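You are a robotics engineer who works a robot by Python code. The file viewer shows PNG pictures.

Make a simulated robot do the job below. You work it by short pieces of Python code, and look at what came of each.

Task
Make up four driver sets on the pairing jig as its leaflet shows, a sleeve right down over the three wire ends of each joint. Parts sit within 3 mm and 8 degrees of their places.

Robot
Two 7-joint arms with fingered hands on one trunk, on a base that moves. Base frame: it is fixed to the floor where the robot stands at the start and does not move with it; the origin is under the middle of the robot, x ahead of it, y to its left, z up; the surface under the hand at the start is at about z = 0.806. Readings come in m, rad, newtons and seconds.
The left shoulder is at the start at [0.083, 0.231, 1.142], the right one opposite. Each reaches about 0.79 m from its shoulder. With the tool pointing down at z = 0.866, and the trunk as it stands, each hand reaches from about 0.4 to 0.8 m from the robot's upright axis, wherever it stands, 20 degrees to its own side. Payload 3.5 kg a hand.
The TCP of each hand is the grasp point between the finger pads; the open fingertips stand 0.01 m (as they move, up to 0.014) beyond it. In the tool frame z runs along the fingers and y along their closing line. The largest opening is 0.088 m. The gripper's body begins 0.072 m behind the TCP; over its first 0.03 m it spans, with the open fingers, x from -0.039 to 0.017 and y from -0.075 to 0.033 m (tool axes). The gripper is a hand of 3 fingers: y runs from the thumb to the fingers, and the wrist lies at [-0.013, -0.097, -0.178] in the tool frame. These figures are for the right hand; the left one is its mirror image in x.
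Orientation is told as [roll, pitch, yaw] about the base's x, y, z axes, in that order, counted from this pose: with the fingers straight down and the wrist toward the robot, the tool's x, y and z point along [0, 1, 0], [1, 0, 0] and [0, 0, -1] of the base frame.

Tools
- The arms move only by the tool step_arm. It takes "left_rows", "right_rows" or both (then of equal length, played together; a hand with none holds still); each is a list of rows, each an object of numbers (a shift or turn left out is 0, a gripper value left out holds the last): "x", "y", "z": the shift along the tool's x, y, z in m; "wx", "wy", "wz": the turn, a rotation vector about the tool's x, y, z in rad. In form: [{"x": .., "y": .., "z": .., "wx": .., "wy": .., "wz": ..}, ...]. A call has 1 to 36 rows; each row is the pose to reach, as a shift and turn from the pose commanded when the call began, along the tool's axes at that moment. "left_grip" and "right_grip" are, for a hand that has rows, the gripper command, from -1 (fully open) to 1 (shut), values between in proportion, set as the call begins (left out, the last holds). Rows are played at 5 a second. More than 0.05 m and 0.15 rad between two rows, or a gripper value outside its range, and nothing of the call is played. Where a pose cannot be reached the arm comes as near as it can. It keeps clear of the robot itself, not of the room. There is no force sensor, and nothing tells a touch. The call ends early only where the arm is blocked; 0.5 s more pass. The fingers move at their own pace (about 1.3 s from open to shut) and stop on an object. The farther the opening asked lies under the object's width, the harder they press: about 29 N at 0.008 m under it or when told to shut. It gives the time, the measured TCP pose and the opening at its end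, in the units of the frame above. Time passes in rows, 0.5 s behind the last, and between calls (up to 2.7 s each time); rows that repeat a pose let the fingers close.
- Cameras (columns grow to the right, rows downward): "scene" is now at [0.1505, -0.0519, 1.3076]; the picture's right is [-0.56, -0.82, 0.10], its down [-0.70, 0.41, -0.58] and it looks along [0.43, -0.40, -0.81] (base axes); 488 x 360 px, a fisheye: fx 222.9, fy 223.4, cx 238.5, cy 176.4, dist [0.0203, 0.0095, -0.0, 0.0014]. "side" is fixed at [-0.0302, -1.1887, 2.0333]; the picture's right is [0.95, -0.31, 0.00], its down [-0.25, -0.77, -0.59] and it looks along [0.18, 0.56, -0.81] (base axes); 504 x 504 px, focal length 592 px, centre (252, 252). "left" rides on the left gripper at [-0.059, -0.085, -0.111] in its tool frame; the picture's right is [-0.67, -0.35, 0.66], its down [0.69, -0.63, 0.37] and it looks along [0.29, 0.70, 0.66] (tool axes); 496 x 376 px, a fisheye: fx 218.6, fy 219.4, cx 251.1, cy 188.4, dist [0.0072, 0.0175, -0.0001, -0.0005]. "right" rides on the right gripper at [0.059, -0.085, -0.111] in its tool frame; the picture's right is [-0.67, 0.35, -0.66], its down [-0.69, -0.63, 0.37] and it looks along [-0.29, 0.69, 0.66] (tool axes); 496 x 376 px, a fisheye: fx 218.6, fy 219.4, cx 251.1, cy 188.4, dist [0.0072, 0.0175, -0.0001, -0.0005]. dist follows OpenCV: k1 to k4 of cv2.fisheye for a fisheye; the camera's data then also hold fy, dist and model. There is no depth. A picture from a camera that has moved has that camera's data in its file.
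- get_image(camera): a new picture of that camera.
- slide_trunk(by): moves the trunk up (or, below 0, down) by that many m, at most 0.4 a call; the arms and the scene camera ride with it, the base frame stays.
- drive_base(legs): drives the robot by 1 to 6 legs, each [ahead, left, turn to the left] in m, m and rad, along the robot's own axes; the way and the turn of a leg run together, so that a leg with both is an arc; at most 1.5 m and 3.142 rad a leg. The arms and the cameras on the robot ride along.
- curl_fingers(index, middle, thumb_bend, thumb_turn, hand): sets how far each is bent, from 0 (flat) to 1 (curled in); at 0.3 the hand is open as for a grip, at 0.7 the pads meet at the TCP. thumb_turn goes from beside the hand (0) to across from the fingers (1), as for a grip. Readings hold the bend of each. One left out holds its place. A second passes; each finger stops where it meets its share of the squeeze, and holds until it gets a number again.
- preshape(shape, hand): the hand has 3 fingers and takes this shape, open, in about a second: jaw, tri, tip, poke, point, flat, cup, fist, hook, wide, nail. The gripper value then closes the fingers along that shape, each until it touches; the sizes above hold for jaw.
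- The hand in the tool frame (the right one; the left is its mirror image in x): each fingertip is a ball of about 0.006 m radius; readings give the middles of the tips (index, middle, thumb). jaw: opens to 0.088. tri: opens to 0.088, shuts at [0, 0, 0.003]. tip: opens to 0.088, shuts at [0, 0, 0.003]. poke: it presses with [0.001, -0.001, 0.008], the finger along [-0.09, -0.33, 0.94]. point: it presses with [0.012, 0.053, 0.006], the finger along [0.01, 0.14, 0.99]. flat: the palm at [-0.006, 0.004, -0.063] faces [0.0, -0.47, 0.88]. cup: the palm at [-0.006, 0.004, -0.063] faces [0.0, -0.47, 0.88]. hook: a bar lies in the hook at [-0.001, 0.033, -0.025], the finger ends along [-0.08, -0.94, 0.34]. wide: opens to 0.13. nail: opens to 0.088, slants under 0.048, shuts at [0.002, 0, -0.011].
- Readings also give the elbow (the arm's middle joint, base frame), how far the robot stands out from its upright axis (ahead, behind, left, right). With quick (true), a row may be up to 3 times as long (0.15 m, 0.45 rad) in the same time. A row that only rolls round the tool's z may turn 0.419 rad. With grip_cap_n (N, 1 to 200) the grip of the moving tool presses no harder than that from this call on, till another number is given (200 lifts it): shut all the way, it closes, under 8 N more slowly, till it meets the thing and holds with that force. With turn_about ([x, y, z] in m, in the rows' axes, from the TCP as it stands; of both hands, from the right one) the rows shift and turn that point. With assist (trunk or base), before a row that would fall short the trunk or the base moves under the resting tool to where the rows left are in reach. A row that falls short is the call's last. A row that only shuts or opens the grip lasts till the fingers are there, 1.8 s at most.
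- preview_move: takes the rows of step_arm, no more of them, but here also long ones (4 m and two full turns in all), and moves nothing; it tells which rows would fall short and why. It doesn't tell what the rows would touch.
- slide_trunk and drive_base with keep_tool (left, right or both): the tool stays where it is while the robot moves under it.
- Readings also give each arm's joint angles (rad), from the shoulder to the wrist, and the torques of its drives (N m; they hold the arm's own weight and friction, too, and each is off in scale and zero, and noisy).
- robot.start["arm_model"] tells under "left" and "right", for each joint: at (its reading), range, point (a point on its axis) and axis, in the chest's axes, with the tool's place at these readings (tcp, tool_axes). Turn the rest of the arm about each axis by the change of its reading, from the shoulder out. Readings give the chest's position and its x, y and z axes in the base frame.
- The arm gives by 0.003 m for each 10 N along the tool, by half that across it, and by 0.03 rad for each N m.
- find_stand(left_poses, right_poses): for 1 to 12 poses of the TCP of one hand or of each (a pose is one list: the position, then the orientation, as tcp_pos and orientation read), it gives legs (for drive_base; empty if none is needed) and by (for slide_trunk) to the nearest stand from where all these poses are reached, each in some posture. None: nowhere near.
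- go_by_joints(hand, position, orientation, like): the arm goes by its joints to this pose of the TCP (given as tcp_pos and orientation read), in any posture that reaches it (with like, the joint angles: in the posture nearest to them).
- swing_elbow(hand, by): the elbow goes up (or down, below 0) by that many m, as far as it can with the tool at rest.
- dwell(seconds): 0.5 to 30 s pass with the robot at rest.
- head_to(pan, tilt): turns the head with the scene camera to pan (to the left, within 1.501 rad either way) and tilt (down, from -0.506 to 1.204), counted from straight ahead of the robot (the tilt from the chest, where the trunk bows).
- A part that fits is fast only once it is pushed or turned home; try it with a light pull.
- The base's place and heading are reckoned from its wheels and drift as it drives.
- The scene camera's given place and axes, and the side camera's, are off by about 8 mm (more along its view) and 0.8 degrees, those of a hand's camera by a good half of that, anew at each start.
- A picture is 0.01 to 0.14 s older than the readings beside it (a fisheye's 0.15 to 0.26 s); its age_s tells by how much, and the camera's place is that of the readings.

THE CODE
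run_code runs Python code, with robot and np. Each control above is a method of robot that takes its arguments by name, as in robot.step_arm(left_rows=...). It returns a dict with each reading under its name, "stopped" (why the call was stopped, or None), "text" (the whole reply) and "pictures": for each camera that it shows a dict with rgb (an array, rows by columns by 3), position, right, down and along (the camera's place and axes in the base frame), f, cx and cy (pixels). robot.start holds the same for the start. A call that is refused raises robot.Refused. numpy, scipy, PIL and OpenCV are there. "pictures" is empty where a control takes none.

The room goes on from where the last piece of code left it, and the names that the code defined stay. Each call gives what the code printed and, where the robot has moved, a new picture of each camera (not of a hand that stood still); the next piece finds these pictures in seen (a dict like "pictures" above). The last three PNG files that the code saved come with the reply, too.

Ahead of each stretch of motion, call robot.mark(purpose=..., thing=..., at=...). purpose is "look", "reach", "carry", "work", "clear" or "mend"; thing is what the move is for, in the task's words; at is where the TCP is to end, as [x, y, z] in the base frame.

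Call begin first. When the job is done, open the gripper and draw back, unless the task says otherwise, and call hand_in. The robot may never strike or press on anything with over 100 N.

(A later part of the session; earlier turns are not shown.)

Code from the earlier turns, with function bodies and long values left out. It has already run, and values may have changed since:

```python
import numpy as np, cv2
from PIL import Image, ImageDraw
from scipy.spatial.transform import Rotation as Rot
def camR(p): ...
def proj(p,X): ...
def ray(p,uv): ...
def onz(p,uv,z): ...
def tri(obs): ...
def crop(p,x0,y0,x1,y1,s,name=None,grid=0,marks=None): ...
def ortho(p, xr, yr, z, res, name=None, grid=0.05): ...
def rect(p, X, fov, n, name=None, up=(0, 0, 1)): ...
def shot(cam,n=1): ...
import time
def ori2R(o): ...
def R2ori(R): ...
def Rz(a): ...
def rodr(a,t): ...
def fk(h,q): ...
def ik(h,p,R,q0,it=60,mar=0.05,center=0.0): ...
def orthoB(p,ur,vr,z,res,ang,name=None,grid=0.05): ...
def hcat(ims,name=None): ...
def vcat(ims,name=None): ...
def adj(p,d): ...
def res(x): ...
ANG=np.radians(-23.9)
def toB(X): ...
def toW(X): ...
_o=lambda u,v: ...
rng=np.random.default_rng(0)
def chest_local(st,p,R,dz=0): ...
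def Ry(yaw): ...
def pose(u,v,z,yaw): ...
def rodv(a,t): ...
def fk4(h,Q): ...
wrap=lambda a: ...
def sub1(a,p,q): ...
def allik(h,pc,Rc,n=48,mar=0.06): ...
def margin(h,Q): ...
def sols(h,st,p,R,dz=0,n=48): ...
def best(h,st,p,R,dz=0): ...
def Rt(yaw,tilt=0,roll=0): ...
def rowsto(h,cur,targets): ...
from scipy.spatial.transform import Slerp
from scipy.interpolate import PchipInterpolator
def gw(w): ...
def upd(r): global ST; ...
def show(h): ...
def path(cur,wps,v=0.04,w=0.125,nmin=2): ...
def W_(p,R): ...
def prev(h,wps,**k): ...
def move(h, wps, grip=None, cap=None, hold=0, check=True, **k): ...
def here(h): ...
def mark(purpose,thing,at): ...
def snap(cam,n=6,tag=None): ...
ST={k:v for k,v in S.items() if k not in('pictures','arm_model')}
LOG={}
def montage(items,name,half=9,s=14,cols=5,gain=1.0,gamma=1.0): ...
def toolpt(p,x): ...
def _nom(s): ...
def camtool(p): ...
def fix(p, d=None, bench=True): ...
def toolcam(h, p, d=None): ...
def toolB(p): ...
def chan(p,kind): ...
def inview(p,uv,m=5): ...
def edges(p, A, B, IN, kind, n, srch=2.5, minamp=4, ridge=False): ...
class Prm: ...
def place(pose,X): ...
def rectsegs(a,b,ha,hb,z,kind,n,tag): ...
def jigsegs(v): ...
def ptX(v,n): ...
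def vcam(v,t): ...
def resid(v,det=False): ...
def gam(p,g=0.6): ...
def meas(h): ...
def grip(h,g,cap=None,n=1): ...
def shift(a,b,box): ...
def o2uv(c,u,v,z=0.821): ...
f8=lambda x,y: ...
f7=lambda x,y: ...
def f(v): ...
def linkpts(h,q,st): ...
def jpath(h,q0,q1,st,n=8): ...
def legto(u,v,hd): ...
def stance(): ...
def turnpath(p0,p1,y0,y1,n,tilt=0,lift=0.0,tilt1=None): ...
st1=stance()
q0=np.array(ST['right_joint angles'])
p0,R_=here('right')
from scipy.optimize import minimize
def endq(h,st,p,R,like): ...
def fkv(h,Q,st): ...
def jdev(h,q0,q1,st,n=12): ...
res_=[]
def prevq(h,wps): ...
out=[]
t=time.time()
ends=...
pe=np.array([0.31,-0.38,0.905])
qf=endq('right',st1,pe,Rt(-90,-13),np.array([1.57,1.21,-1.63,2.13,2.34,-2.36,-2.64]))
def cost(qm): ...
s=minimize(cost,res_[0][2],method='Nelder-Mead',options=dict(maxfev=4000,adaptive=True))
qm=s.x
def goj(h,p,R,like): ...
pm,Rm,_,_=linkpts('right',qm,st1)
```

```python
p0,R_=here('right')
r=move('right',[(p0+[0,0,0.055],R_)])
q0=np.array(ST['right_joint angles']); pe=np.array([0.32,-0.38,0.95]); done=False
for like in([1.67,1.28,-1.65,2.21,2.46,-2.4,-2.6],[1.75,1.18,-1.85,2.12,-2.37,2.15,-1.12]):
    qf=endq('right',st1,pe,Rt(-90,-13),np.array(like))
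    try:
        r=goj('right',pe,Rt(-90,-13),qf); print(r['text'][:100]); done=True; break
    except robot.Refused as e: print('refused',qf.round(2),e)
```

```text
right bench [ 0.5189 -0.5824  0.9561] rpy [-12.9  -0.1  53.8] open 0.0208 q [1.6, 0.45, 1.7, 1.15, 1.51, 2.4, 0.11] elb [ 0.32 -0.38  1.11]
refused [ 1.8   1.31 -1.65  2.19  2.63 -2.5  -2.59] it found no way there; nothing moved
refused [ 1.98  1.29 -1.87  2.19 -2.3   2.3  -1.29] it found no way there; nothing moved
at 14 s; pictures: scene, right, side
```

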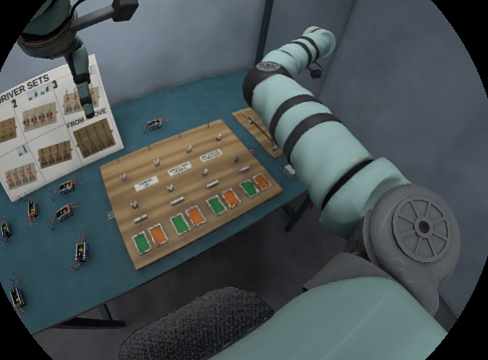

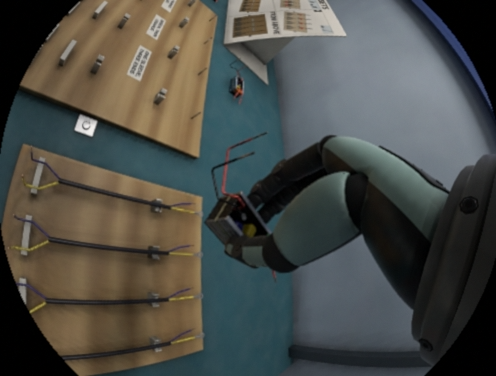

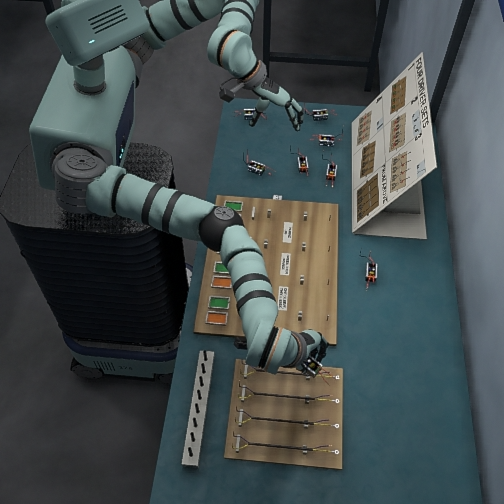

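```python
snap('right',8,'b_right2')
def segstats(h,Qs,st,n=10):
    t=np.linspace(0,1,n+1)[:,None]; Q=np.vstack([a*(1-t)+b*t for a,b in zip(Qs[:-1],Qs[1:])]); P_,R,E,Wr=fkv(h,Q,st); P3=P_.reshape(-1,n+1,3)
    dev=np.linalg.norm(P3-(P3[:,:1]*(1-t)+P3[:,-1:]*t),axis=2).max(1); sink=np.minimum(P3[:,0,2],P3[:,-1,2])-P3[:,:,2].min(1)
    return dev,sink,P_,np.degrees(np.arccos(np.clip(-R[:,2,2],-1,1))),E,Q
qf=endq('right',st1,[0.31,-0.38,0.905],Rt(-90,-13),np.array([1.57,1.21,-1.63,2.13,2.34,-2.36,-2.64]))
qfA=endq('right',st1,[0.31,-0.38,0.905],Rt(-90,-13),np.array([1.75,1.18,-1.85,2.12,-2.37,2.15,-1.12]))
def optchain(K,qf,x0):
    def cost(x):
        Qs=[q0]+list(x.reshape(K,7))+[qf]; dev,sink,P_,tl,E,Q=segstats('right',Qs,st1); M_=x.reshape(K,7); sp=lambda a:np.sum(np.maximum(0,a)**2)
        return 400*sp(dev-0.12)+2000*sp(sink-0.02)+500*sp(0.90-P_[:,2])+100*sp(0.98-E[:,2])+0.004*np.sum((tl/45)**4)+100*sp(P_[:,0]-0.70)+100*sp(P_[:,1]+0.32)+1.0*np.linalg.norm(np.diff(P_,axis=0),axis=1).sum()+5*sp(0.5-abs(M_[:,5]))+20*sp(0.65-M_[:,3])+20*sp(0.25-margin('right',M_))+20*sp(0.3-M_[:,1])
    s=minimize(cost,x0.ravel(),method='BFGS',options=dict(maxiter=120)); return s.fun,s.x.reshape(K,7)
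t=time.time(); out=[]
for K in(2,3):
    for qe,nm in((qf,'B'),(qfA,'A')):
        for k in range(4):
            x0=np.array([q0+(qe-q0)*(i+1)/(K+1) for i in range(K)]); x0[:,0]=0.9; x0[:,3]=0.7; x0[:,5]*=0.5; x0+=rng.normal(0,1,(K,7))*[.1,.1,.3,.05,1,.3,1]
            f_,X=optchain(K,qe,x0); out.append((f_,K,nm,X,qe))
out.sort(key=lambda x:x[0])
for f_,K,nm,X,qe in out[:7]:
    dev,sink,P_,tl,E,Q=segstats('right',[q0]+list(X)+[qe],st1); print(round(f_,2),K,nm,X.round(2).tolist(),dev.round(2),round(tl.max()),P_[10::11].round(2).tolist(),round(np.linalg.norm(np.diff(P_,axis=0),axis=1).sum(),2))
print(time.time()-t)
```

```text
0.88 3 B [[1.12, 0.66, 1.25, 0.73, 2.61, 2.61, -0.24], [1.39, 0.68, -2.02, 0.75, 2.62, 1.72, -1.47], [1.64, 1.93, -1.71, 1.98, 2.46, -0.73, -0.44]] [0.03 0.03 0.12 0.05] 72 [[0.54, -0.57, 0.93], [0.66, -0.54, 0.9], [0.39, -0.45, 0.96], [0.31, -0.38, 0.91]] 0.71
0.93 3 B [[1.22, 0.32, 0.63, 0.65, 1.2, 1.59, -2.46], [0.67, 0.98, 0.08, 0.65, 2.61, -1.09, -1.39], [0.67, 1.36, -0.33, 1.54, 1.64, -1.42, 1.31]] [0.05 0.12 0.03 0.05] 55 [[0.58, -0.62, 0.92], [0.57, -0.64, 0.9], [0.5, -0.53, 0.92], [0.31, -0.38, 0.91]] 0.81
0.94 3 B [[1.42, 0.37, 0.91, 0.65, 1.03, 2.4, -1.45], [1.09, 0.52, -0.13, 0.65, 1.95, 1.32, -2.55], [0.74, 1.16, -0.27, 0.7, 2.61, -1.4, -0.2]] [0.01 0.04 0.12 0.11] 52 [[0.54, -0.58, 0.94], [0.64, -0.61, 0.9], [0.52, -0.59, 0.9], [0.31, -0.38, 0.91]] 0.84
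0.94 3 A [[1.62, 0.3, 0.94, 2.27, -0.92, 2.62, 2.76], [0.14, 1.55, 0.67, 2.26, -1.33, 2.62, 0.6], [1.36, 1.51, -1.01, 2.26, -1.88, 2.6, 0.33]] [0.11 0.03 0.02 0.02] 43 [[0.1, -0.41, 1.16], [0.13, -0.39, 1.11], [0.22, -0.38, 1.0], [0.31, -0.38, 0.91]] 0.93
0.97 2 A [[1.6, 0.29, 0.9, 2.27, -0.93, 2.62, 2.76], [0.01, 1.81, 0.64, 2.26, -1.39, 2.61, 0.31]] [0.12 0.03 0.05] 43 [[0.1, -0.4, 1.16], [0.13, -0.39, 1.1], [0.31, -0.38, 0.91]] 0.96
1.01 3 B [[1.12, 0.39, 0.47, 0.65, 1.35, 1.41, -2.7], [0.63, 1.19, -0.18, 0.65, 2.62, -1.05, -0.51], [1.71, 1.64, -1.93, 2.26, 1.22, -1.83, -2.75]] [0.06 0.12 0.08 0.02] 55 [[0.58, -0.65, 0.91], [0.53, -0.68, 0.9], [0.41, -0.51, 0.93], [0.31, -0.38, 0.91]] 0.86
1.05 2 B [[1.1, 0.38, 0.36, 0.64, 1.52, 1.18, -2.74], [0.7, 1.15, -0.2, 0.65, 2.61, -1.33, -0.12]] [0.08 0.12 0.12] 55 [[0.62, -0.63, 0.91], [0.52, -0.62, 0.9], [0.31, -0.38, 0.91]] 0.92
14.011661052703857
at 14 s; pictures: none, as the robot has not moved
```

```python
pe=np.array([0.315,-0.38,0.925]); qf=endq('right',st1,pe,Rt(-90,-13),np.array([1.57,1.21,-1.63,2.13,2.34,-2.36,-2.64]))
def optchain(K,qf,x0):
    def cost(x):
        Qs=[q0]+list(x.reshape(K,7))+[qf]; dev,sink,P_,tl,E,Q=segstats('right',Qs,st1); M_=x.reshape(K,7); sp=lambda a:np.sum(np.maximum(0,a)**2)
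        return 400*sp(dev-0.115)+2000*sp(sink-0.015)+500*sp(0.93-P_[:,2])+100*sp(0.98-E[:,2])+0.004*np.sum((tl/45)**4)+100*sp(P_[:,0]-0.70)+100*sp(P_[:,1]+0.32)+1.0*np.linalg.norm(np.diff(P_,axis=0),axis=1).sum()+5*sp(0.5-abs(M_[:,5]))+20*sp(0.7-M_[:,3])+20*sp(0.3-margin('right',M_))+20*sp(0.3-M_[:,1])
    s=minimize(cost,x0.ravel(),method='BFGS',options=dict(maxiter=200)); return s.fun,s.x.reshape(K,7)
f_,X=optchain(2,qf,np.array([[1.1,0.38,0.36,0.64,1.52,1.18,-2.74],[0.7,1.15,-0.2,0.65,2.61,-1.33,-0.12]]))
dev,sink,P_,tl,E,Q=segstats('right',[q0]+list(X)+[qf],st1); print(f_,X.round(2),dev.round(2),sink.round(3),tl.max(),P_[::3].round(2).tolist())
Pq,Rq,_,Wq=fkv('right',Q,st1); print('cam z min',(Pq+Rq@[0.07,-0.085,-0.11])[:,2].min(),'wrist',Wq[:,2].min())
for q in list(X)+[qf]:
    pm,Rm,_,_=linkpts('right',q,st1)
    try: r=goj('right',pm,Rm,q)
    except robot.Refused as e: print('refused',e); break
    if np.abs(np.array(ST['right_joint angles'])-q).max()>0.35: print('other posture'); break
```

```text
1.1326424857596913 [[ 1.09  0.39  0.35  0.69  1.55  1.06 -2.7 ]
 [ 0.73  1.15 -0.05  0.7   2.51 -1.49  0.08]] [0.1  0.12 0.12] [0. 0. 0.] 58.1825060115485 [[0.52, -0.58, 0.96], [0.53, -0.67, 0.97], [0.59, -0.68, 0.99], [0.63, -0.64, 0.95], [0.67, -0.64, 0.94], [0.7, -0.65, 0.97], [0.65, -0.61, 0.96], [0.52, -0.6, 0.94], [0.52, -0.49, 0.95], [0.48, -0.39, 0.95], [0.39, -0.36, 0.93]]
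cam z min 0.8996161897684298 wrist 0.9772997718907911
refused it found no way there; nothing moved
at 14 s; pictures: scene, side
```

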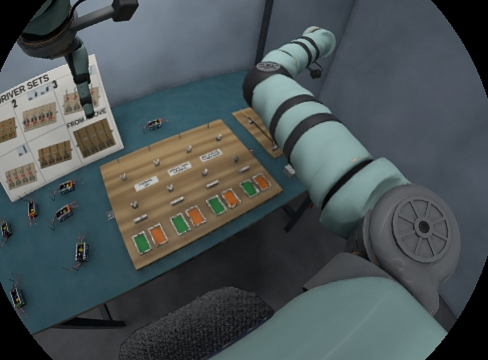

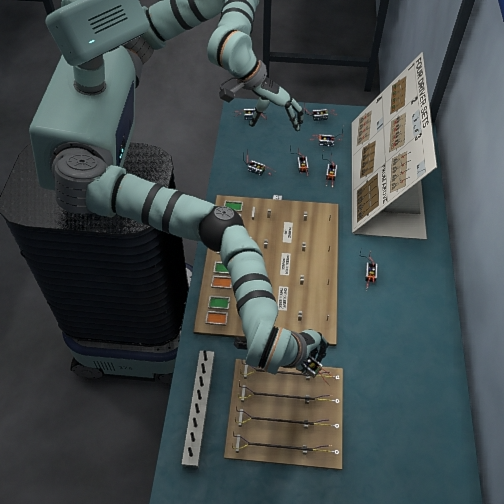

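```python
def chainwps(Qs,n=8):
    t=np.linspace(0,1,n+1)[1:,None]; Q=np.vstack([a*(1-t)+b*t for a,b in zip(Qs[:-1],Qs[1:])]); P_,R,_,_=fkv('right',Q,st1); return list(zip(P_,R))
chains=[[q0]+list(X)+[qf]]+[[q0]+list(o[3])+[o[4]] for o in out[:12]]
for c in chains:
    n,m,tx=prevq('right',chainwps(c)); print(n,m,tx[:230].replace('right hand would fall short',''))
print(prevq('right',chainwps([q0,X[0]])))
```

```text
104 35 : row 10, 33, 34, 35 (row 10: the arm is stretched; short by 0.016 m and 5.533 rad; another posture of the arm reaches the last pose; with assist the robot looks for a place from which the rows are in re
94 32 : row 12, 30, 31, 32 (row 12: the arm is stretched; short by 0.011 m and 5.672 rad; another posture of the arm reaches the last pose; with assist the robot looks for a place from which the rows are in re
110 28 : row 8, 17, 18, 19, 27, 28 (row 8: the arm is stretched; short by 0.013 m and 5.515 rad; another posture of the arm reaches the last pose; with assist the robot looks for a place from which the rows are
97 33 : row 10, 31, 32, 33 (row 10: the arm is stretched; short by 0.021 m and 5.742 rad; another posture of the arm reaches the last pose; with assist the robot looks for a place from which the rows are in re
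64 32 : row 22, 24, 25, 26, 27, 28, 29, 30, 31, 32 (row 22: the arm would meet the robot's body; short by 0.022 m and 0.122 rad; another posture of the arm reaches the last pose; with assist the robot looks fo
63 32 : row 20, 22, 23, 24, 25, 26, 27, 28, 29, 30, 31, 32 (row 20: the arm would meet the robot's body; short by 0.003 m and 0.035 rad; another posture of the arm reaches the last pose; with assist the robot 
105 35 : row 10, 35 (row 10: the arm is stretched; short by 0.01 m and 5.655 rad; another posture of the arm reaches the last pose; with assist the robot looks for a place from which the rows are in reach)
102 34 : row 10, 32, 33, 34 (row 10: the arm is stretched; short by 0.015 m and 5.62 rad; another posture of the arm reaches the last pose; with assist the robot looks for a place from which the rows are in rea
102 34 : row 10, 32, 33, 34 (row 10: the arm is stretched; short by 0.015 m and 5.62 rad; another posture of the arm reaches the last pose; with assist the robot looks for a place from which the rows are in rea
102 34 : row 10, 32, 33, 34 (row 10: the arm is stretched; short by 0.015 m and 5.62 rad; another posture of the arm reaches the last pose; with assist the robot looks for a place from which the rows are in rea
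102 34 : row 10, 32, 33, 34 (row 10: the arm is stretched; short by 0.015 m and 5.62 rad; another posture of the arm reaches the last pose; with assist the robot looks for a place from which the rows are in rea
100 34 : row 10, 32, 33, 34 (row 10: the arm is stretched; short by 0.015 m and 5.341 rad; another posture of the arm reaches the last pose; with assist the robot looks for a place from which the rows are in re
99 33 : row 10, 31, 32, 33 (row 10: the arm is stretched; short by 0.013 m and 5.271 rad; another posture of the arm reaches the last pose; with assist the robot looks for a place from which the rows are in re
(43, 22, 'right hand would fall short: row 15 (row 15: the arm is stretched; short by 0.011 m and 5.69 rad; another posture of the arm reaches the last pose; with assist the robot looks for a place from which the rows are in reach)')
at 14 s; pictures: scene, side
```

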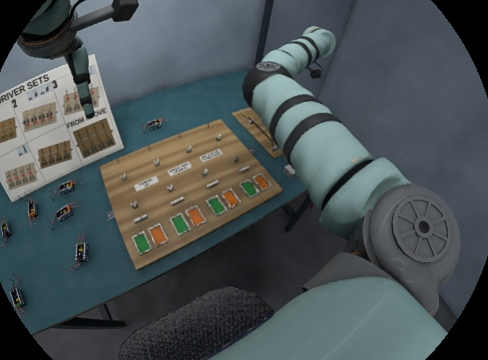

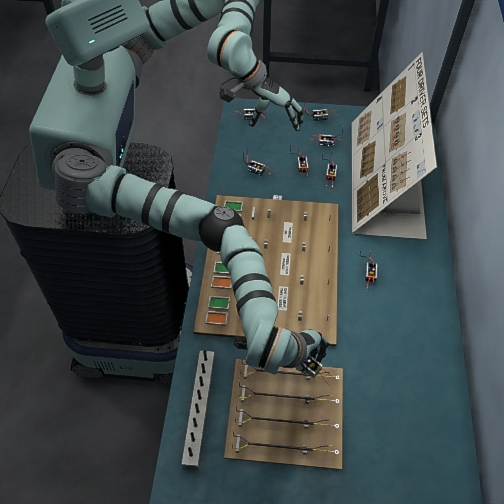

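```python
def rowsto(h,cur,targets):
    p0,R_0=cur; rows=[]; wl=np.zeros(3)
    for p,R in targets:
        d=R_0.T@(np.asarray(p)-p0); w=Rot.from_matrix(R_0.T@R).as_rotvec(); n=np.linalg.norm(w)
        if n>1e-6:
            w2=w*(1-2*np.pi/n)
            if np.linalg.norm(w2-wl)<np.linalg.norm(w-wl): w=w2
        wl=w
        rows.append(dict(x=float(d[0]),y=float(d[1]),z=float(d[2]),wx=float(w[0]),wy=float(w[1]),wz=float(w[2])))
    return rows
p0,R_=here('right')
for z in (0.93,):
    print(prevq('right',turnpath(p0,[0.30,-0.38,z],53,-90,6,-13,0.0)))
for c in chains[:2]+chains[6:7]:
    n,m,tx=prevq('right',chainwps(c)); print(n,m,tx[:230].replace('right hand would fall short',''))
pw,Rw=W_([0.30,-0.38,0.93],Rt(-90,-13))
try:
    r=upd(robot.go_by_joints(hand='right',position=[float(x) for x in pw],orientation=[float(x) for x in R2ori(Rw)])); show('right')
except robot.Refused as e: print('refused',e)
```

```text
(22, 22, "right hand would fall short: row 19, 20, 21, 22 (row 19: the arm would meet the robot's body; short by 0.015 m and 0.122 rad; another posture of the arm reaches the last pose; with assist the robot looks for a place from which the rows are in reach)")
104 35 : row 25 (row 25: the arm is stretched; short by 0.023 m and 4.014 rad; another posture of the arm reaches the last pose; with assist the robot looks for a place from which the rows are in reach)
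94 32 : row 22, 23, 24, 25, 26, 27, 28, 29, 30, 31, 32 (row 22: joint 7 at its end (1 is at the shoulder); short by 0.012 m and 2.426 rad; another posture of the arm reaches the last pose; with assist the robo
105 35 : row 23, 24, 25, 26, 27, 28, 29, 30, 31, 32, 33, 34, 35 (row 23: the arm is stretched; short by 0.008 m and 3.334 rad; another posture of the arm reaches the last pose; with assist the robot looks for a
refused it found no way there; nothing moved
at 14 s; pictures: scene, side
```

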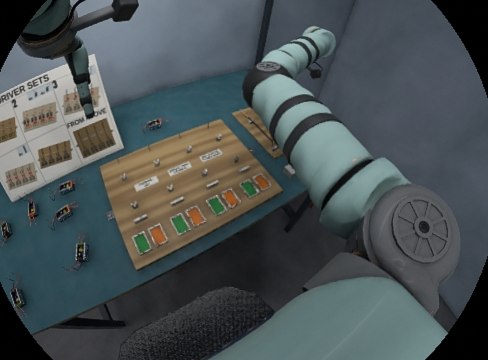

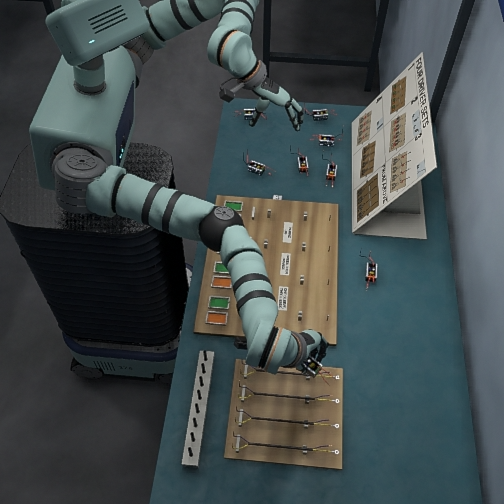

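```python
for du,dv in[(0,0.05),(0,0.1),(0,0.15),(0,0.2),(-0.04,0.05),(-0.04,0.1),(-0.08,0.0),(-0.08,0.05),(-0.12,0)]:
    a=np.array([0.305-du,-0.38-dv,0.885]); wp=turnpath(p0,a,53,-90,6,-13,0.0)+[(a-[0,0,0.06],Rt(-90,-13))]
    n,m,tx=prevq('right',wp); print(du,dv,n,tx[:130].replace('right hand would fall short',''))
```

```text
0 0.05 24 : row 21, 22, 23, 24 (row 21: the arm would meet the robot's body; short by 0.004 m and 0.052 rad; anot
0 0.1 24 every row is in reach
0 0.15 24 every row is in reach
0 0.2 24 every row is in reach
-0.04 0.05 24 every row is in reach
-0.04 0.1 24 every row is in reach
-0.08 0.0 24 : row 21, 22, 23, 24 (row 21: the arm would meet the robot's body; short by 0.006 m and 0.07 rad; anoth
-0.08 0.05 24 every row is in reach
-0.12 0 24 every row is in reach
at 14 s; pictures: scene, side
```

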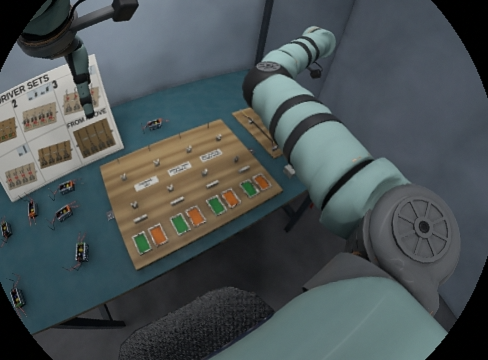

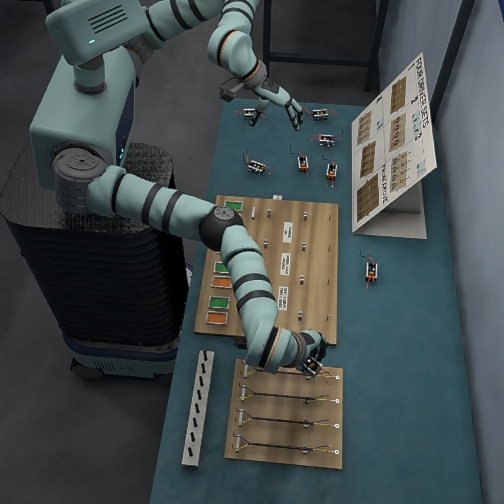

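```python
pl,Rl=here('left'); g6=np.array([0.3165,0.291,0.8185])
wp=turnpath(pl,g6+[0,0,0.065],0,-80.3,4)
ok=prev('left',wp+[(g6,Rt(-80.3))])
if ok:
    mark('reach','near left green driver',g6)
    r=move('left',wp,grip=gw(0.046))
    a=np.array([0.305,-0.38,0.885]); wpr=turnpath(p0,a,53,-90,6,-13,0.0)+[(a-[0,0,0.06],Rt(-90,-13))]; prev('right',wpr)
    p=snap('left',10,'l1'); crop(p,0,0,496,376,2,'a.png',grid=20)
```

```text
16 rows: every row is in reach
left bench [0.3161 0.289  0.8844] rpy [  0.1  -0.1 -80.4] open 0.0454 q [0.4, 1.8, -0.57, 1.94, 2.67, -1.08, -1.12] elb [0.05 0.45 1.17]
24 rows: right hand would fall short: row 19, 20, 21, 22, 23, 24 (row 19: the arm would meet the robot's body; short by 0.003 m and 0.017 rad; another posture of the arm reaches the last pose; with assist the robot looks for a place from which the rows are in reach)
at 18 s; pictures: scene, left, side, a.png
```

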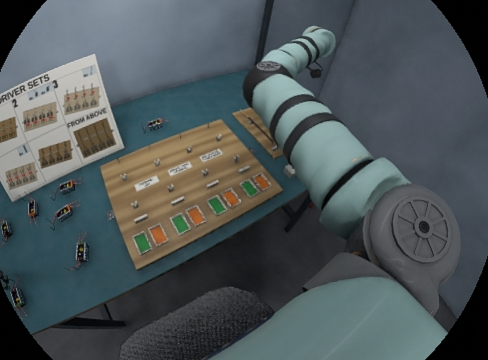

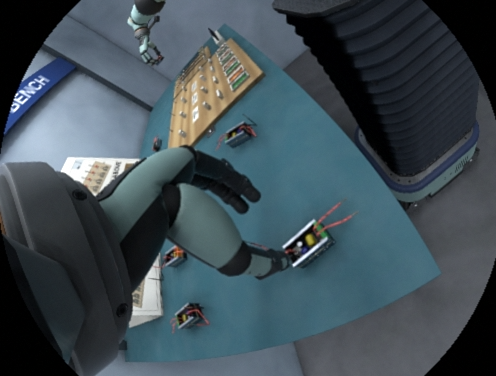

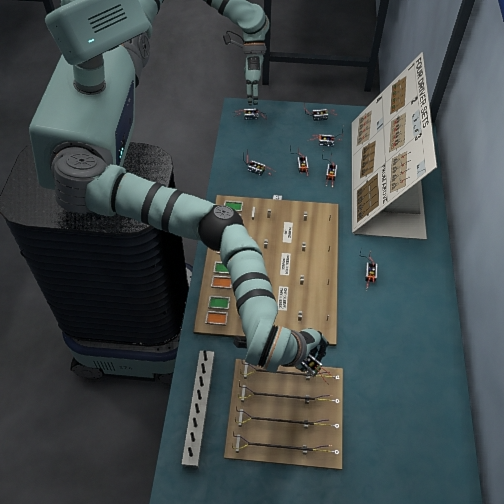

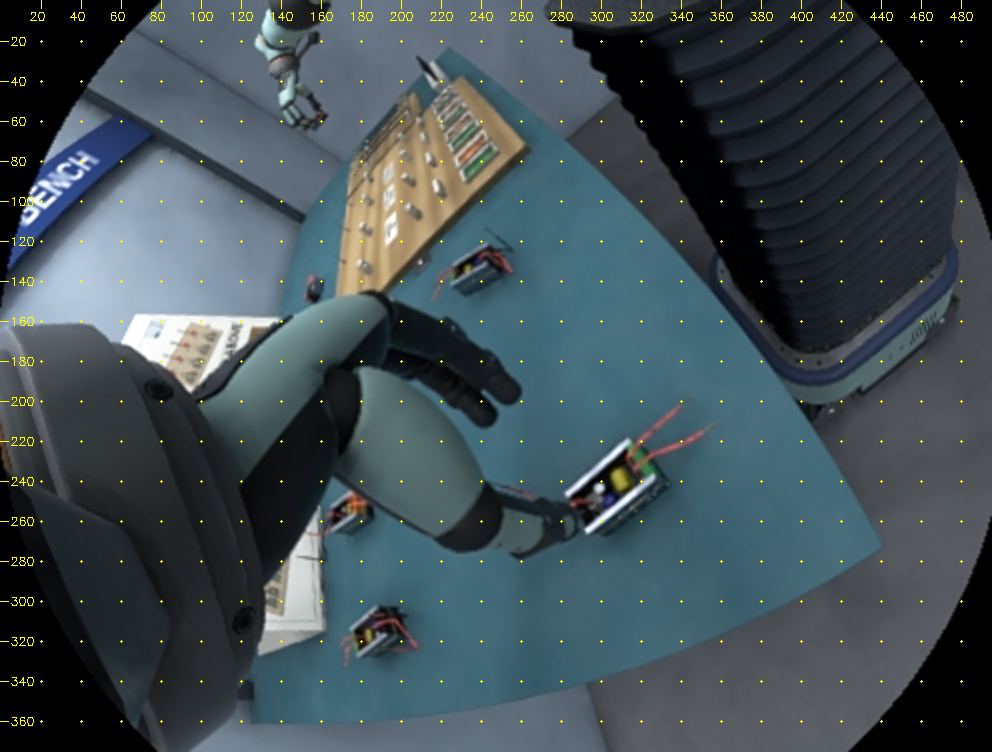

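```python
lib7=r'''
DL,DW,DH,RW=0.021,0.0125,0.0195,0.003
def P6(x): return np.asarray(x[:3]),Rot.from_rotvec(x[3:6]).as_matrix()
def xf(T,X): return np.asarray(X,float)@T[1].T+T[0]
def mul(A,B): return A[0]+A[1]@B[0],A[1]@B[1]
def inv(A): return -A[1].T@A[0],A[1].T
def drvlines(kind=None):
    L=[]
    for s in(1,-1):
        for y in(DW,DW-RW): L.append([(-DL,s*y,0),(DL,s*y,0)])
        for x in(DL,-DL): L+=[[(x,s*DW,0),(x,s*(DW-RW),0)],[(x,s*DW,0),(x,s*DW,-DH)]]
        L+=[[(-DL,s*DW,-DH),(DL,s*DW,-DH)],[(s*DL,DW,-DH),(s*DL,-DW,-DH)]]
    if kind: L+=[w for w in WIRES[kind].values()]
    return L
def draw(c,x0,y0,s,p,lines,col=(0,255,255)):
    for l in lines:
        l=np.asarray(l,float); X=np.vstack([np.linspace(a,b,6) for a,b in zip(l[:-1],l[1:])]); uv=(proj(p,X)-[x0,y0]+.5)*s
        cv2.polylines(c,[np.round(uv*16).astype(np.int32)],False,col,1,cv2.LINE_AA,4)
def view(p,X,hw,hh,s,layers=(),g=0.6,grid=10,name=None,dots=None):
    uv=proj(p,np.asarray(X,float)); x0=max(0,int(uv[0]-hw)); y0=max(0,int(uv[1]-hh)); c=crop(gam(p,g),x0,y0,x0+2*hw,y0+2*hh,s,grid=grid,marks=dots)
    for lines,col in layers: draw(c,x0,y0,s,p,lines,col)
    if name: Image.fromarray(c).save(name)
    return c
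def fitsegs(p,T0,segs,sig,pts=(),iters=(4,2.5,1.5),Tpr=None,verbose=True):
    # segs: (A,B,IN,kind,n,ridge,minamp,weight_px) in the thing's axes; sig: priors, shifts in the parent's axes, turns about them
    Q=Prm(); Q.add('d',np.zeros(6),sig); mk=lambda d:(T0[0]+d[:3],Rot.from_rotvec(d[3:]).as_matrix()@T0[1]); D=[]
    def f(v):
        T=mk(v['d']); r=[np.zeros(0)]
        if D: r.append(((proj(p,xf(T,XX))-UV)*NR).sum(1)/SG_)
        for X,uv,s in pts: r.append((proj(p,xf(T,X))-uv)/s)
        return np.concatenate(r)
    if len(pts): Q.solve(f)
    for sr in iters:
        T=mk(Q.v['d']); D=[]
        for A,B,IN,kind,n,rd,ma,sg in segs:
            A=np.array(A,float);B=np.array(B,float); t,uv,nr=edges(p,xf(T,A),xf(T,B),None if IN is None else xf(T,IN),kind,n,sr,ma,rd)
            if len(t): D.append((A+np.outer(t,B-A),uv,nr,np.full(len(t),sg)))
        if D: XX,UV,NR,SG_=[np.concatenate([d[i] for d in D]) for i in range(4)]
        r=Q.solve(f)
    T=mk(Q.v['d']); e=f(Q.v)
    if verbose: print('fit n',len(e),'rms/sig %.2f'%np.sqrt(np.mean(e**2)),'d(mm,deg)',np.r_[Q.v['d'][:3]*1e3,np.degrees(Q.v['d'][3:])].round(2),'sd',np.r_[Q.sd['d'][:3]*1e3,np.degrees(Q.sd['d'][3:])].round(2))
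    return T,(UV if D else np.zeros((0,2)))
def railsegs():
    S_=[]
    for s in(1,-1):
        y=s*(DW-RW/2); S_.append(((-DL,y,0),(DL,y,0),None,'L',12,1,3,0.4))
        for x in(DL,-DL): S_.append(((x,y-0.001,0),(x,y+0.001,0),(0,y,0),'B',1,0,4,0.4))
    return S_
def hdg(T): return np.degrees(np.arctan2(T[1][1,0],T[1][0,0]))
'''
open('lib7.py','w').write(lib7); exec(lib7)
l1=LOG['l1']; l1['mask']=False; c=fix(l1)
T0=(np.array([0.3165,0.291,0.821]),Rz(np.radians(9.7)))
T,uv=fitsegs(c,T0,railsegs(),[.01,.01,.001,1e-4,1e-4,.1],iters=(6,4,2.5,1.5)); print(T[0],hdg(T))
view(c,T[0],55,50,9,[([xf(T,l) for l in drvlines()],(0,255,255))],name='a.png',dots=uv)
montage([(l1,proj(toolcam('left',l1),x),str(i)) for i,x in enumerate(l1['st']['left_fingertips'])],'b.png',half=15,s=12,gamma=0.6)
```

```text
fit n 28 rms/sig 0.21 d(mm,deg) [-0.37 -0.72 -0.06  0.   -0.    0.25] sd [0.35 0.32 0.74 0.01 0.01 0.44]
[0.31613016 0.29028402 0.8209439 ] 9.954005668187548
at 18 s; pictures: a.png, b.png
```

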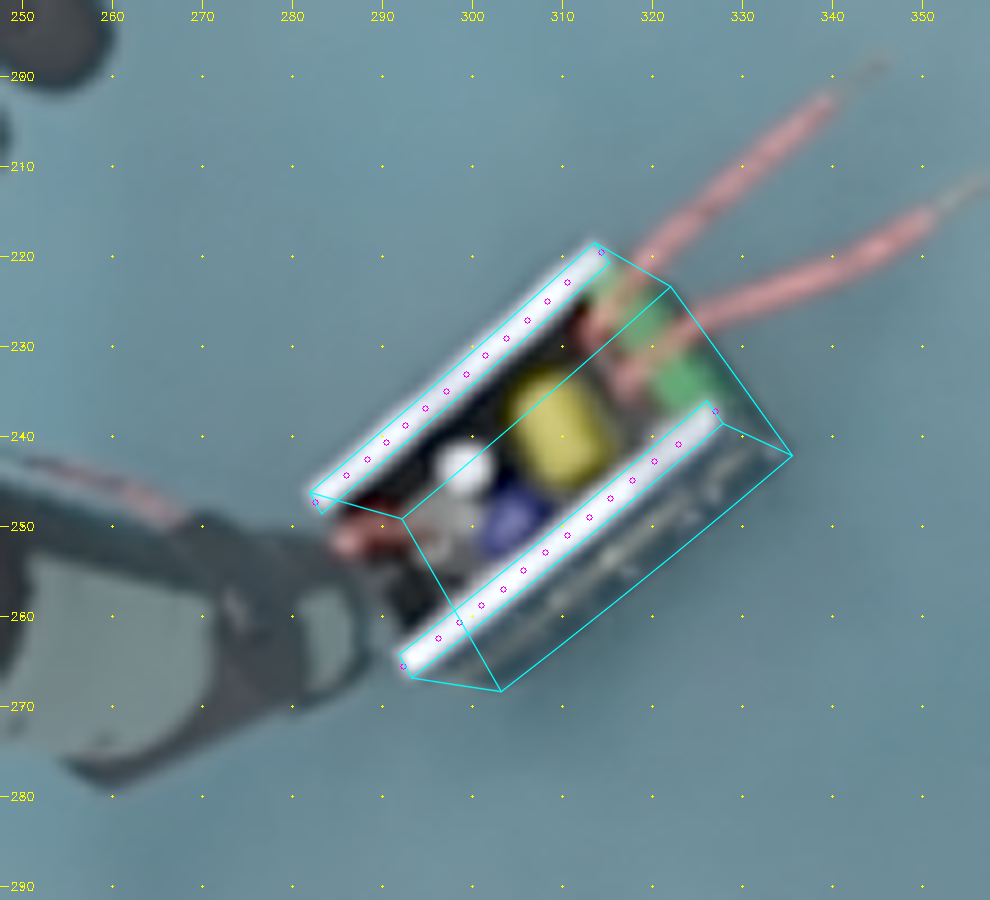

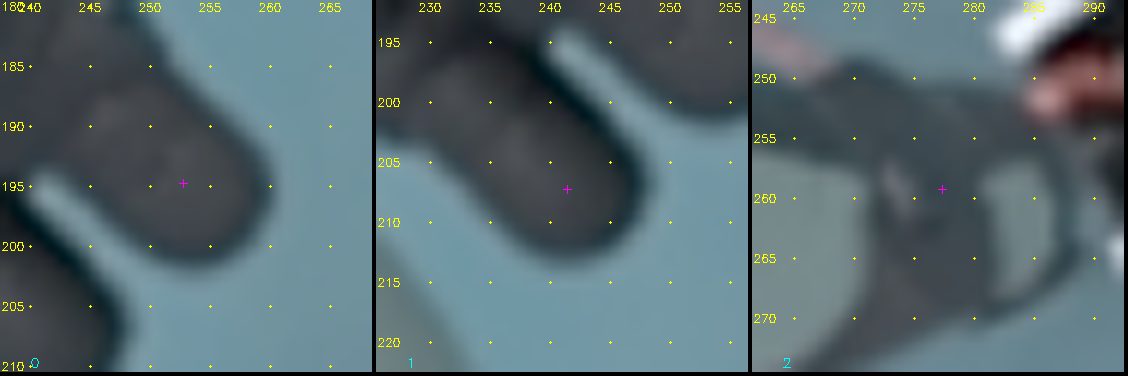

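```python
HELD={}
def pickdrv(h,T,name,tag,yawoff=-90,zg=0.8185,lift=0.06,away=(0,0)):
    yaw=hdg(T)+yawoff; Rg=Rt(yaw); pg=np.r_[T[0][:2],zg+T[0][2]-0.821]
    mark('reach',name,pg); move(h,[(pg+[0,0,0.022],Rg),(pg,Rg)],v=0.022)
    p=snap(h,8,tag+'a'); p['mask']=False; c=fix(p)
    T1,uv=fitsegs(c,T,visrails(h),[.004,.004,.0015,1e-4,1e-4,.02],iters=(4,2.5,1.5)); G=mul(inv(toolB(p)),T1); print('in tool before closing',G[0].round(4))
    if abs(G[0][1])>0.004 or abs(G[0][0])>0.005 or not -0.006<G[0][2]<0.0005:
        view(c,T1[0],55,50,9,[([xf(T1,l) for l in drvlines()],(0,255,255))],name='a.png',dots=uv); raise RuntimeError('check')
    grip(h,gw(0.012),cap=10); HELD[h]=G
    pg,Rg=here(h); mark('carry',name,pg+[*away,lift])
    return pg,Rg
def visrails(h,flip=False):
    # the parts of the rails that the thumb leaves free; the camera is at the coloured end for the left hand
    e=(-1 if h=='left' else 1)*(-1 if flip else 1); s=-1 if flip else 1; y=DW-RW/2
    return [((e*DL,-s*y,0),(-e*0.015,-s*y,0),None,'L',12,1,2,0.4),((e*DL,s*y,0),(e*0.003,s*y,0),None,'L',7,1,2,0.4)]+[((e*DL,k*y-0.001,0),(e*DL,k*y+0.001,0),(0,k*y,0),'B',1,0,3,0.4) for k in(1,-1)]
pg,Rg=pickdrv('left',T,'near left green driver','d6')
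r=move('left',[(pg+[0,0,0.03],Rg),(pg+[0,-0.03,0.075],Rg)],v=0.028)
p=snap('left',10,'d6b'); p['mask']=False; c=toolcam('left',p)
G0=(HELD['left'][0]*[1,0,1],HELD['left'][1]); G,uv=fitsegs(c,G0,visrails('left'),[.002,.001,.001,.03,.03,.03]); print(G[0].round(4))
view(c,G[0],60,55,8,[([xf(G,l) for l in drvlines()],(0,255,255))],name='a.png',dots=uv)
```

```text
left bench [0.3151 0.293  0.8184] rpy [  0.1   0.  -80. ] open 0.0454 q [0.36, 1.65, -0.62, 1.87, 2.51, -1.03, -1.15] elb [0.06 0.46 1.13]
fit n 21 rms/sig 0.41 d(mm,deg) [ 0.19 -0.51 -4.58  0.    0.   -0.07] sd [0.51 0.75 1.   0.01 0.01 0.53]
in tool before closing [0.0007 0.0034 0.002 ]
Traceback (most recent call last):
  File "code41", line 17, in <module>
    pg,Rg=pickdrv('left',T,'near left green driver','d6')
          ~~~~~~~^^^^^^^^^^^^^^^^^^^^^^^^^^^^^^^^^^^^^^^^
  File "code41", line 9, in pickdrv
    view(c,T1[0],55,50,9,[([xf(T1,l) for l in drvlines()],(0,255,255))],name='a.png',dots=uv); raise RuntimeError('check')
                                                                                               ^^^^^^^^^^^^^^^^^^^^^^^^^^^
RuntimeError: check
at 19 s; pictures: scene, left, side, a.png
```

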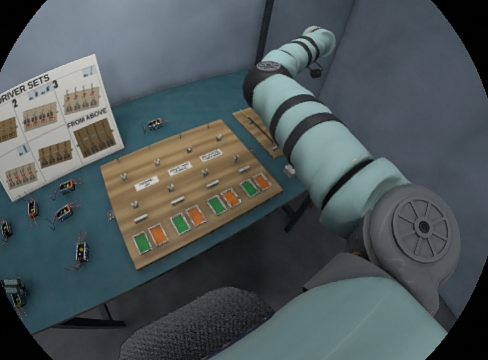

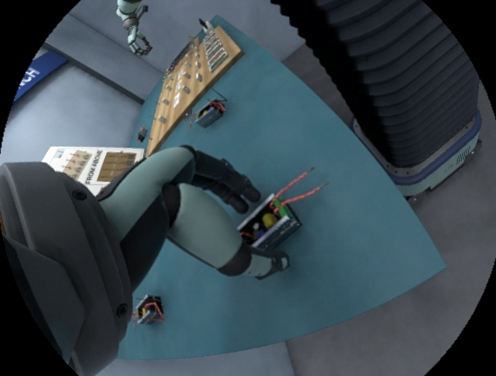

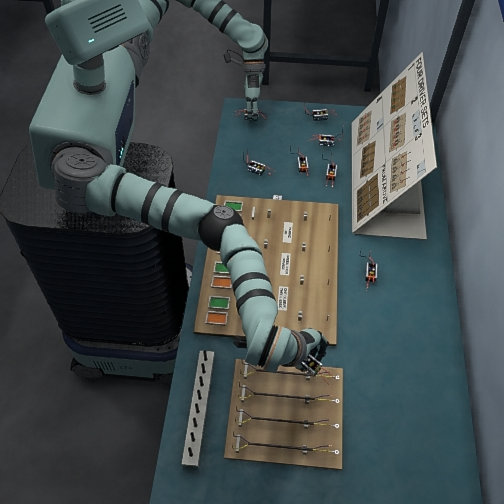

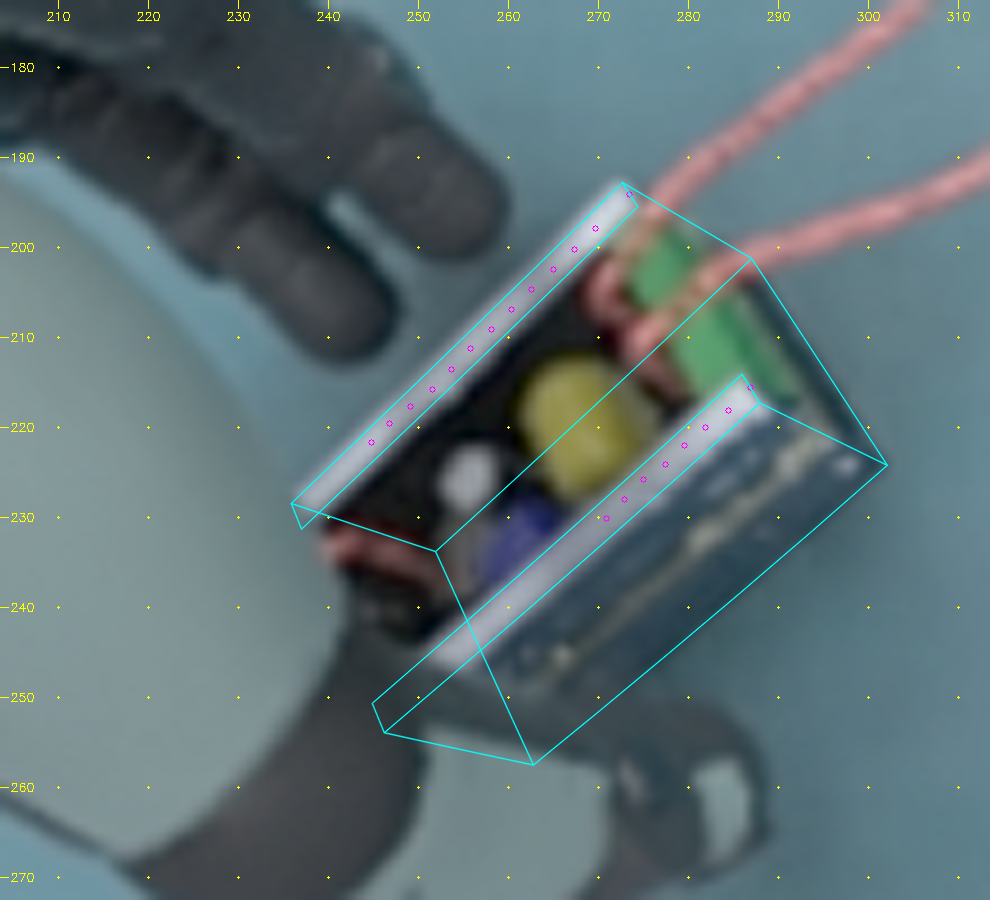

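```python
pa=LOG['d6a']; ca=fix(pa); c=fix(l1)
sg=[.02,.02,.02,1e-4,1e-4,.1]
Ta,_=fitsegs(c,T,railsegs(),sg); print('l1',Ta[0].round(4),c['position'].round(4))
y=DW-RW/2; S2=[((-DL,-y,0),(DL,-y,0),None,'L',14,1,2,0.3),((-DL,y,0),(0.012,y,0),None,'L',12,1,2,0.3)]+[((-DL,k*y-0.001,0),(-DL,k*y+0.001,0),(0,k*y,0),'B',1,0,3,0.4) for k in(1,-1)]
Tb,_=fitsegs(ca,(T[0]-[0,0,0.004],T[1]),S2,sg); print('d6a',Tb[0].round(4),ca['position'].round(4))
for t in['l1','d6a']:
    p=LOG[t]; s=p['st']; pf,Rf,_,_=linkpts('left',s['left_joint angles'],st1)
    print(t,'cam',toolB(p)[0].round(4),np.degrees(R2ori(toolB(p)[1])).round(2),'tcp',toB(s['left_tcp_pos']).round(4),np.degrees(R2ori(Rz(-ANG)@ori2R(s['left_orientation']))).round(2),'fk',pf.round(4),s['left_joint torques'])
hcat([crop(gam(x),225,25,300,160,6,grid=10) for x in(l1,)]+[crop(gam(pa),185,20,260,140,6,grid=10)],'a.png')
hcat([ortho(gam(x),(0.20,0.58),(0.24,0.37),0.803,0.0004,grid=0.02) for x in(c,ca)]+[ortho(gam(x),(0.22,0.42),(-0.14,0.12),0.8136,0.0005,grid=0.02) for x in(c,ca)],'b.png')
```

```text
fit n 28 rms/sig 0.19 d(mm,deg) [ 0.04 -0.03 -0.07  0.   -0.   -0.01] sd [0.47 0.46 1.08 0.01 0.01 0.44]
l1 [0.3162 0.2903 0.8209] [0.243  0.3657 0.9993]
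fit n 28 rms/sig 0.37 d(mm,deg) [ 0.77 -1.44 -1.88  0.   -0.   -0.16] sd [0.36 0.45 0.63 0.01 0.01 0.34]
d6a [0.3169 0.2888 0.8151] [0.2416 0.3689 0.9336]
l1 cam [0.3161 0.289  0.8844] [  0.14  -0.13 -80.4 ] tcp [0.3164 0.2907 0.8843] [  0.23  -0.23 -80.55] fk [0.3173 0.2893 0.8857] [6.42, 7.78, 8.27, -0.47, 0.35, 0.15, 0.1]
d6a cam [0.3151 0.293  0.8184] [ 5.000e-02  3.000e-02 -7.995e+01] tcp [0.316  0.2944 0.8187] [ 0.000e+00 -6.000e-02 -7.992e+01] fk [0.3162 0.2932 0.8213] [6.09, 8.2, 8.16, 0.36, 0.24, 0.31, 0.11]
at 19 s; pictures: a.png, b.png
```

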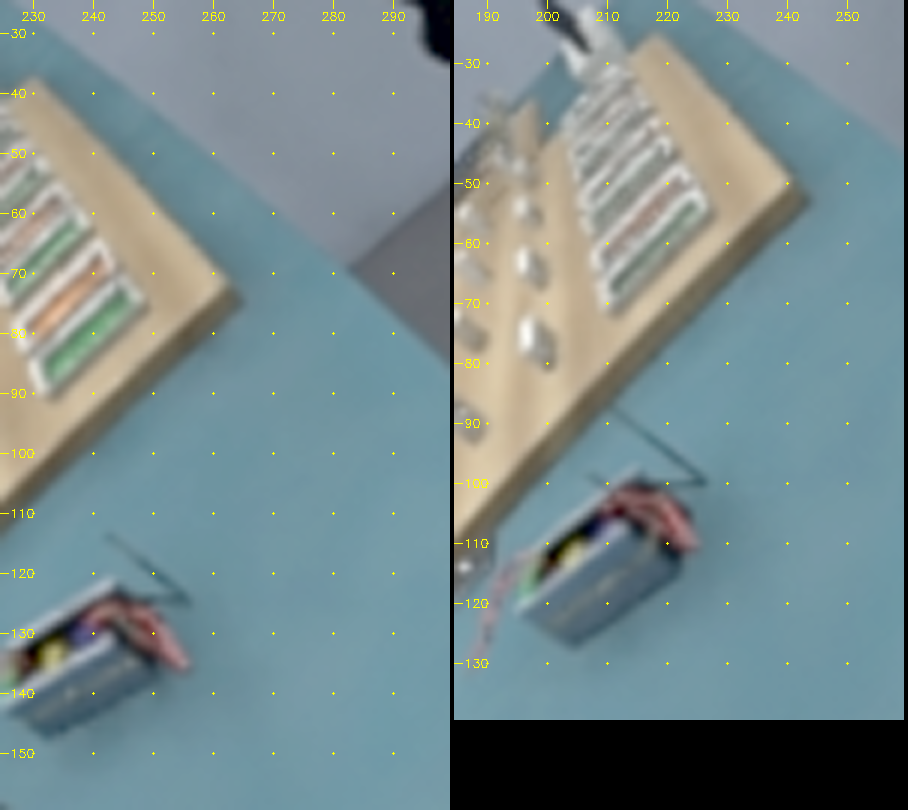

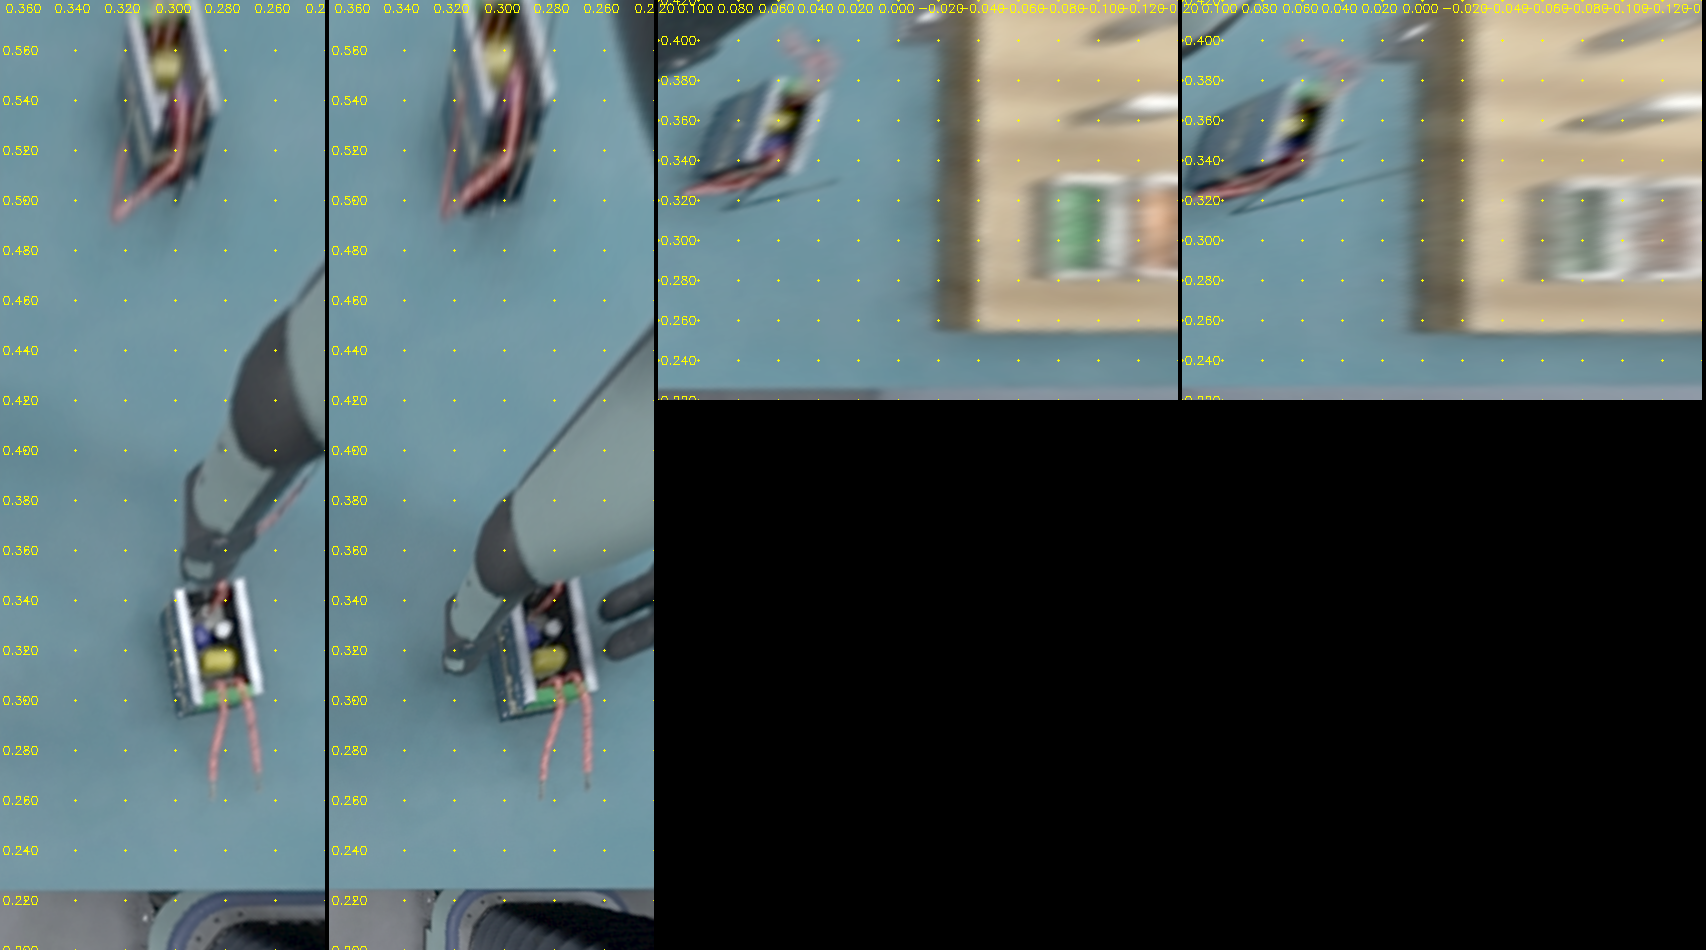

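```python
pn=snap('left',8); print(pn['age_s'],pa['age_s'],pn['position'],pa['position'])
print(shift(pa['rgb'],pn['rgb'],(255,170,330,240)),shift(pa['rgb'],pn['rgb'],(185,30,250,130)))
print('r3-r4',shift(LOG['r3']['rgb'],LOG['r4']['rgb'],(15,130,130,260)),LOG['r3']['position'],LOG['r4']['position'])
r5=LOG['r5']; r5['mask']=False
for t in['r2','r3','r5']:
    LOG[t]['mask']=False; cc=fix(LOG[t]); T8,_=fitsegs(cc,(np.array([0.666,-0.2543,0.821]),Rz(np.radians(85.9))),railsegs(),sg,iters=(6,4,2.5,1.5),verbose=False); print(t,T8[0].round(4),round(hdg(T8),2))
```

```text
0.209 0.209 [0.3695 0.2368 0.9289] [0.3695 0.2368 0.9289]
(array([0., 0.], dtype=float32), 1.0) (array([ 0., -0.], dtype=float32), 1.0)
r3-r4 (array([3.37, 2.8 ], dtype=float32), 0.988) [ 0.4933 -0.5177  0.9124] [ 0.4933 -0.5179  0.9125]
r2 [ 0.6673 -0.2545  0.8125] 85.76
r3 [ 0.6647 -0.2543  0.8216] 85.87
r5 [ 0.6644 -0.256   0.8222] 85.55
at 19 s; pictures: none, as the robot has not moved
```

```python
lib8=r'''
def path(cur,wps,v=0.04,w=0.125,nmin=3,tail=True):
    Ps=np.array([cur[0]]+[np.asarray(p,float) for p,_ in wps]); Rs=Rot.from_matrix([cur[1]]+[R for _,R in wps])
    d=np.maximum(np.maximum(np.linalg.norm(np.diff(Ps,axis=0),axis=1)/v,(Rs[:-1].inv()*Rs[1:]).magnitude()/w),1e-4)
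    s=np.r_[0,np.cumsum(d)]; L=s[-1]; fp=PchipInterpolator(s,Ps) if len(s)>2 else (lambda x:Ps[0]+np.outer(x/L,Ps[1]-Ps[0])); fr=Slerp(s,Rs)
    n=max(nmin,int(np.ceil(L+1.5)))
    while True:
        k=np.arange(n)+.5; sp=np.minimum(1,k/1.6); dn=[0.003,0.05,0.25,0.6] if tail else [0.3,0.75]
        for i,x in enumerate(dn[:n]): sp[n-1-i]=min(sp[n-1-i],x)
        x=np.clip(np.cumsum(sp)/sp.sum()*L,0,L)
        P_=fp(x); R_=fr(x); PP=np.vstack([Ps[:1],P_]); RR=Rot.concatenate([Rs[:1],R_])
        if np.linalg.norm(np.diff(PP,axis=0),axis=1).max()<min(0.049,v*1.2) and (RR[:-1].inv()*RR[1:]).magnitude().max()<0.148: break
        n+=1
    return list(zip(P_,R_.as_matrix()))
'''
open('lib8.py','w').write(lib8); exec(lib8)
grip('left',gw(0.012),cap=10)
p=snap('left',10,'d6c'); p['mask']=False; c=fix(p)
print('bg shift',shift(pa['rgb'],p['rgb'],(185,30,250,130)))
T1,uv=fitsegs(c,T,visrails('left'),[.004,.004,.003,1e-4,1e-4,.03],iters=(5,3,2,1.5)); G=mul(inv(toolB(p)),T1); print(T1[0].round(4),G[0].round(4)); HELD['left']=G
view(c,T1[0],60,55,8,[([xf(T1,l) for l in drvlines()],(0,255,255))],name='a.png',dots=uv)
```

```text
left bench [0.3148 0.2928 0.8185] rpy [  0.1   0.1 -80. ] open 0.0198 q [0.36, 1.65, -0.62, 1.87, 2.51, -1.02, -1.15] elb [0.06 0.46 1.13]
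[[-0.005, 0.0164, 0.0038], [0.0089, 0.0154, 0.0026], [-0.0001, -0.0168, 0.002]]
bg shift (array([-0.69, -0.37], dtype=float32), 0.972)
fit n 21 rms/sig 0.42 d(mm,deg) [ 0.78 -0.99 -5.79  0.   -0.   -0.57] sd [0.53 0.78 1.04 0.01 0.01 0.57]
[0.3169 0.2893 0.8152] [0.0015 0.0038 0.0033]
at 20 s; pictures: scene, left, side, a.png
```

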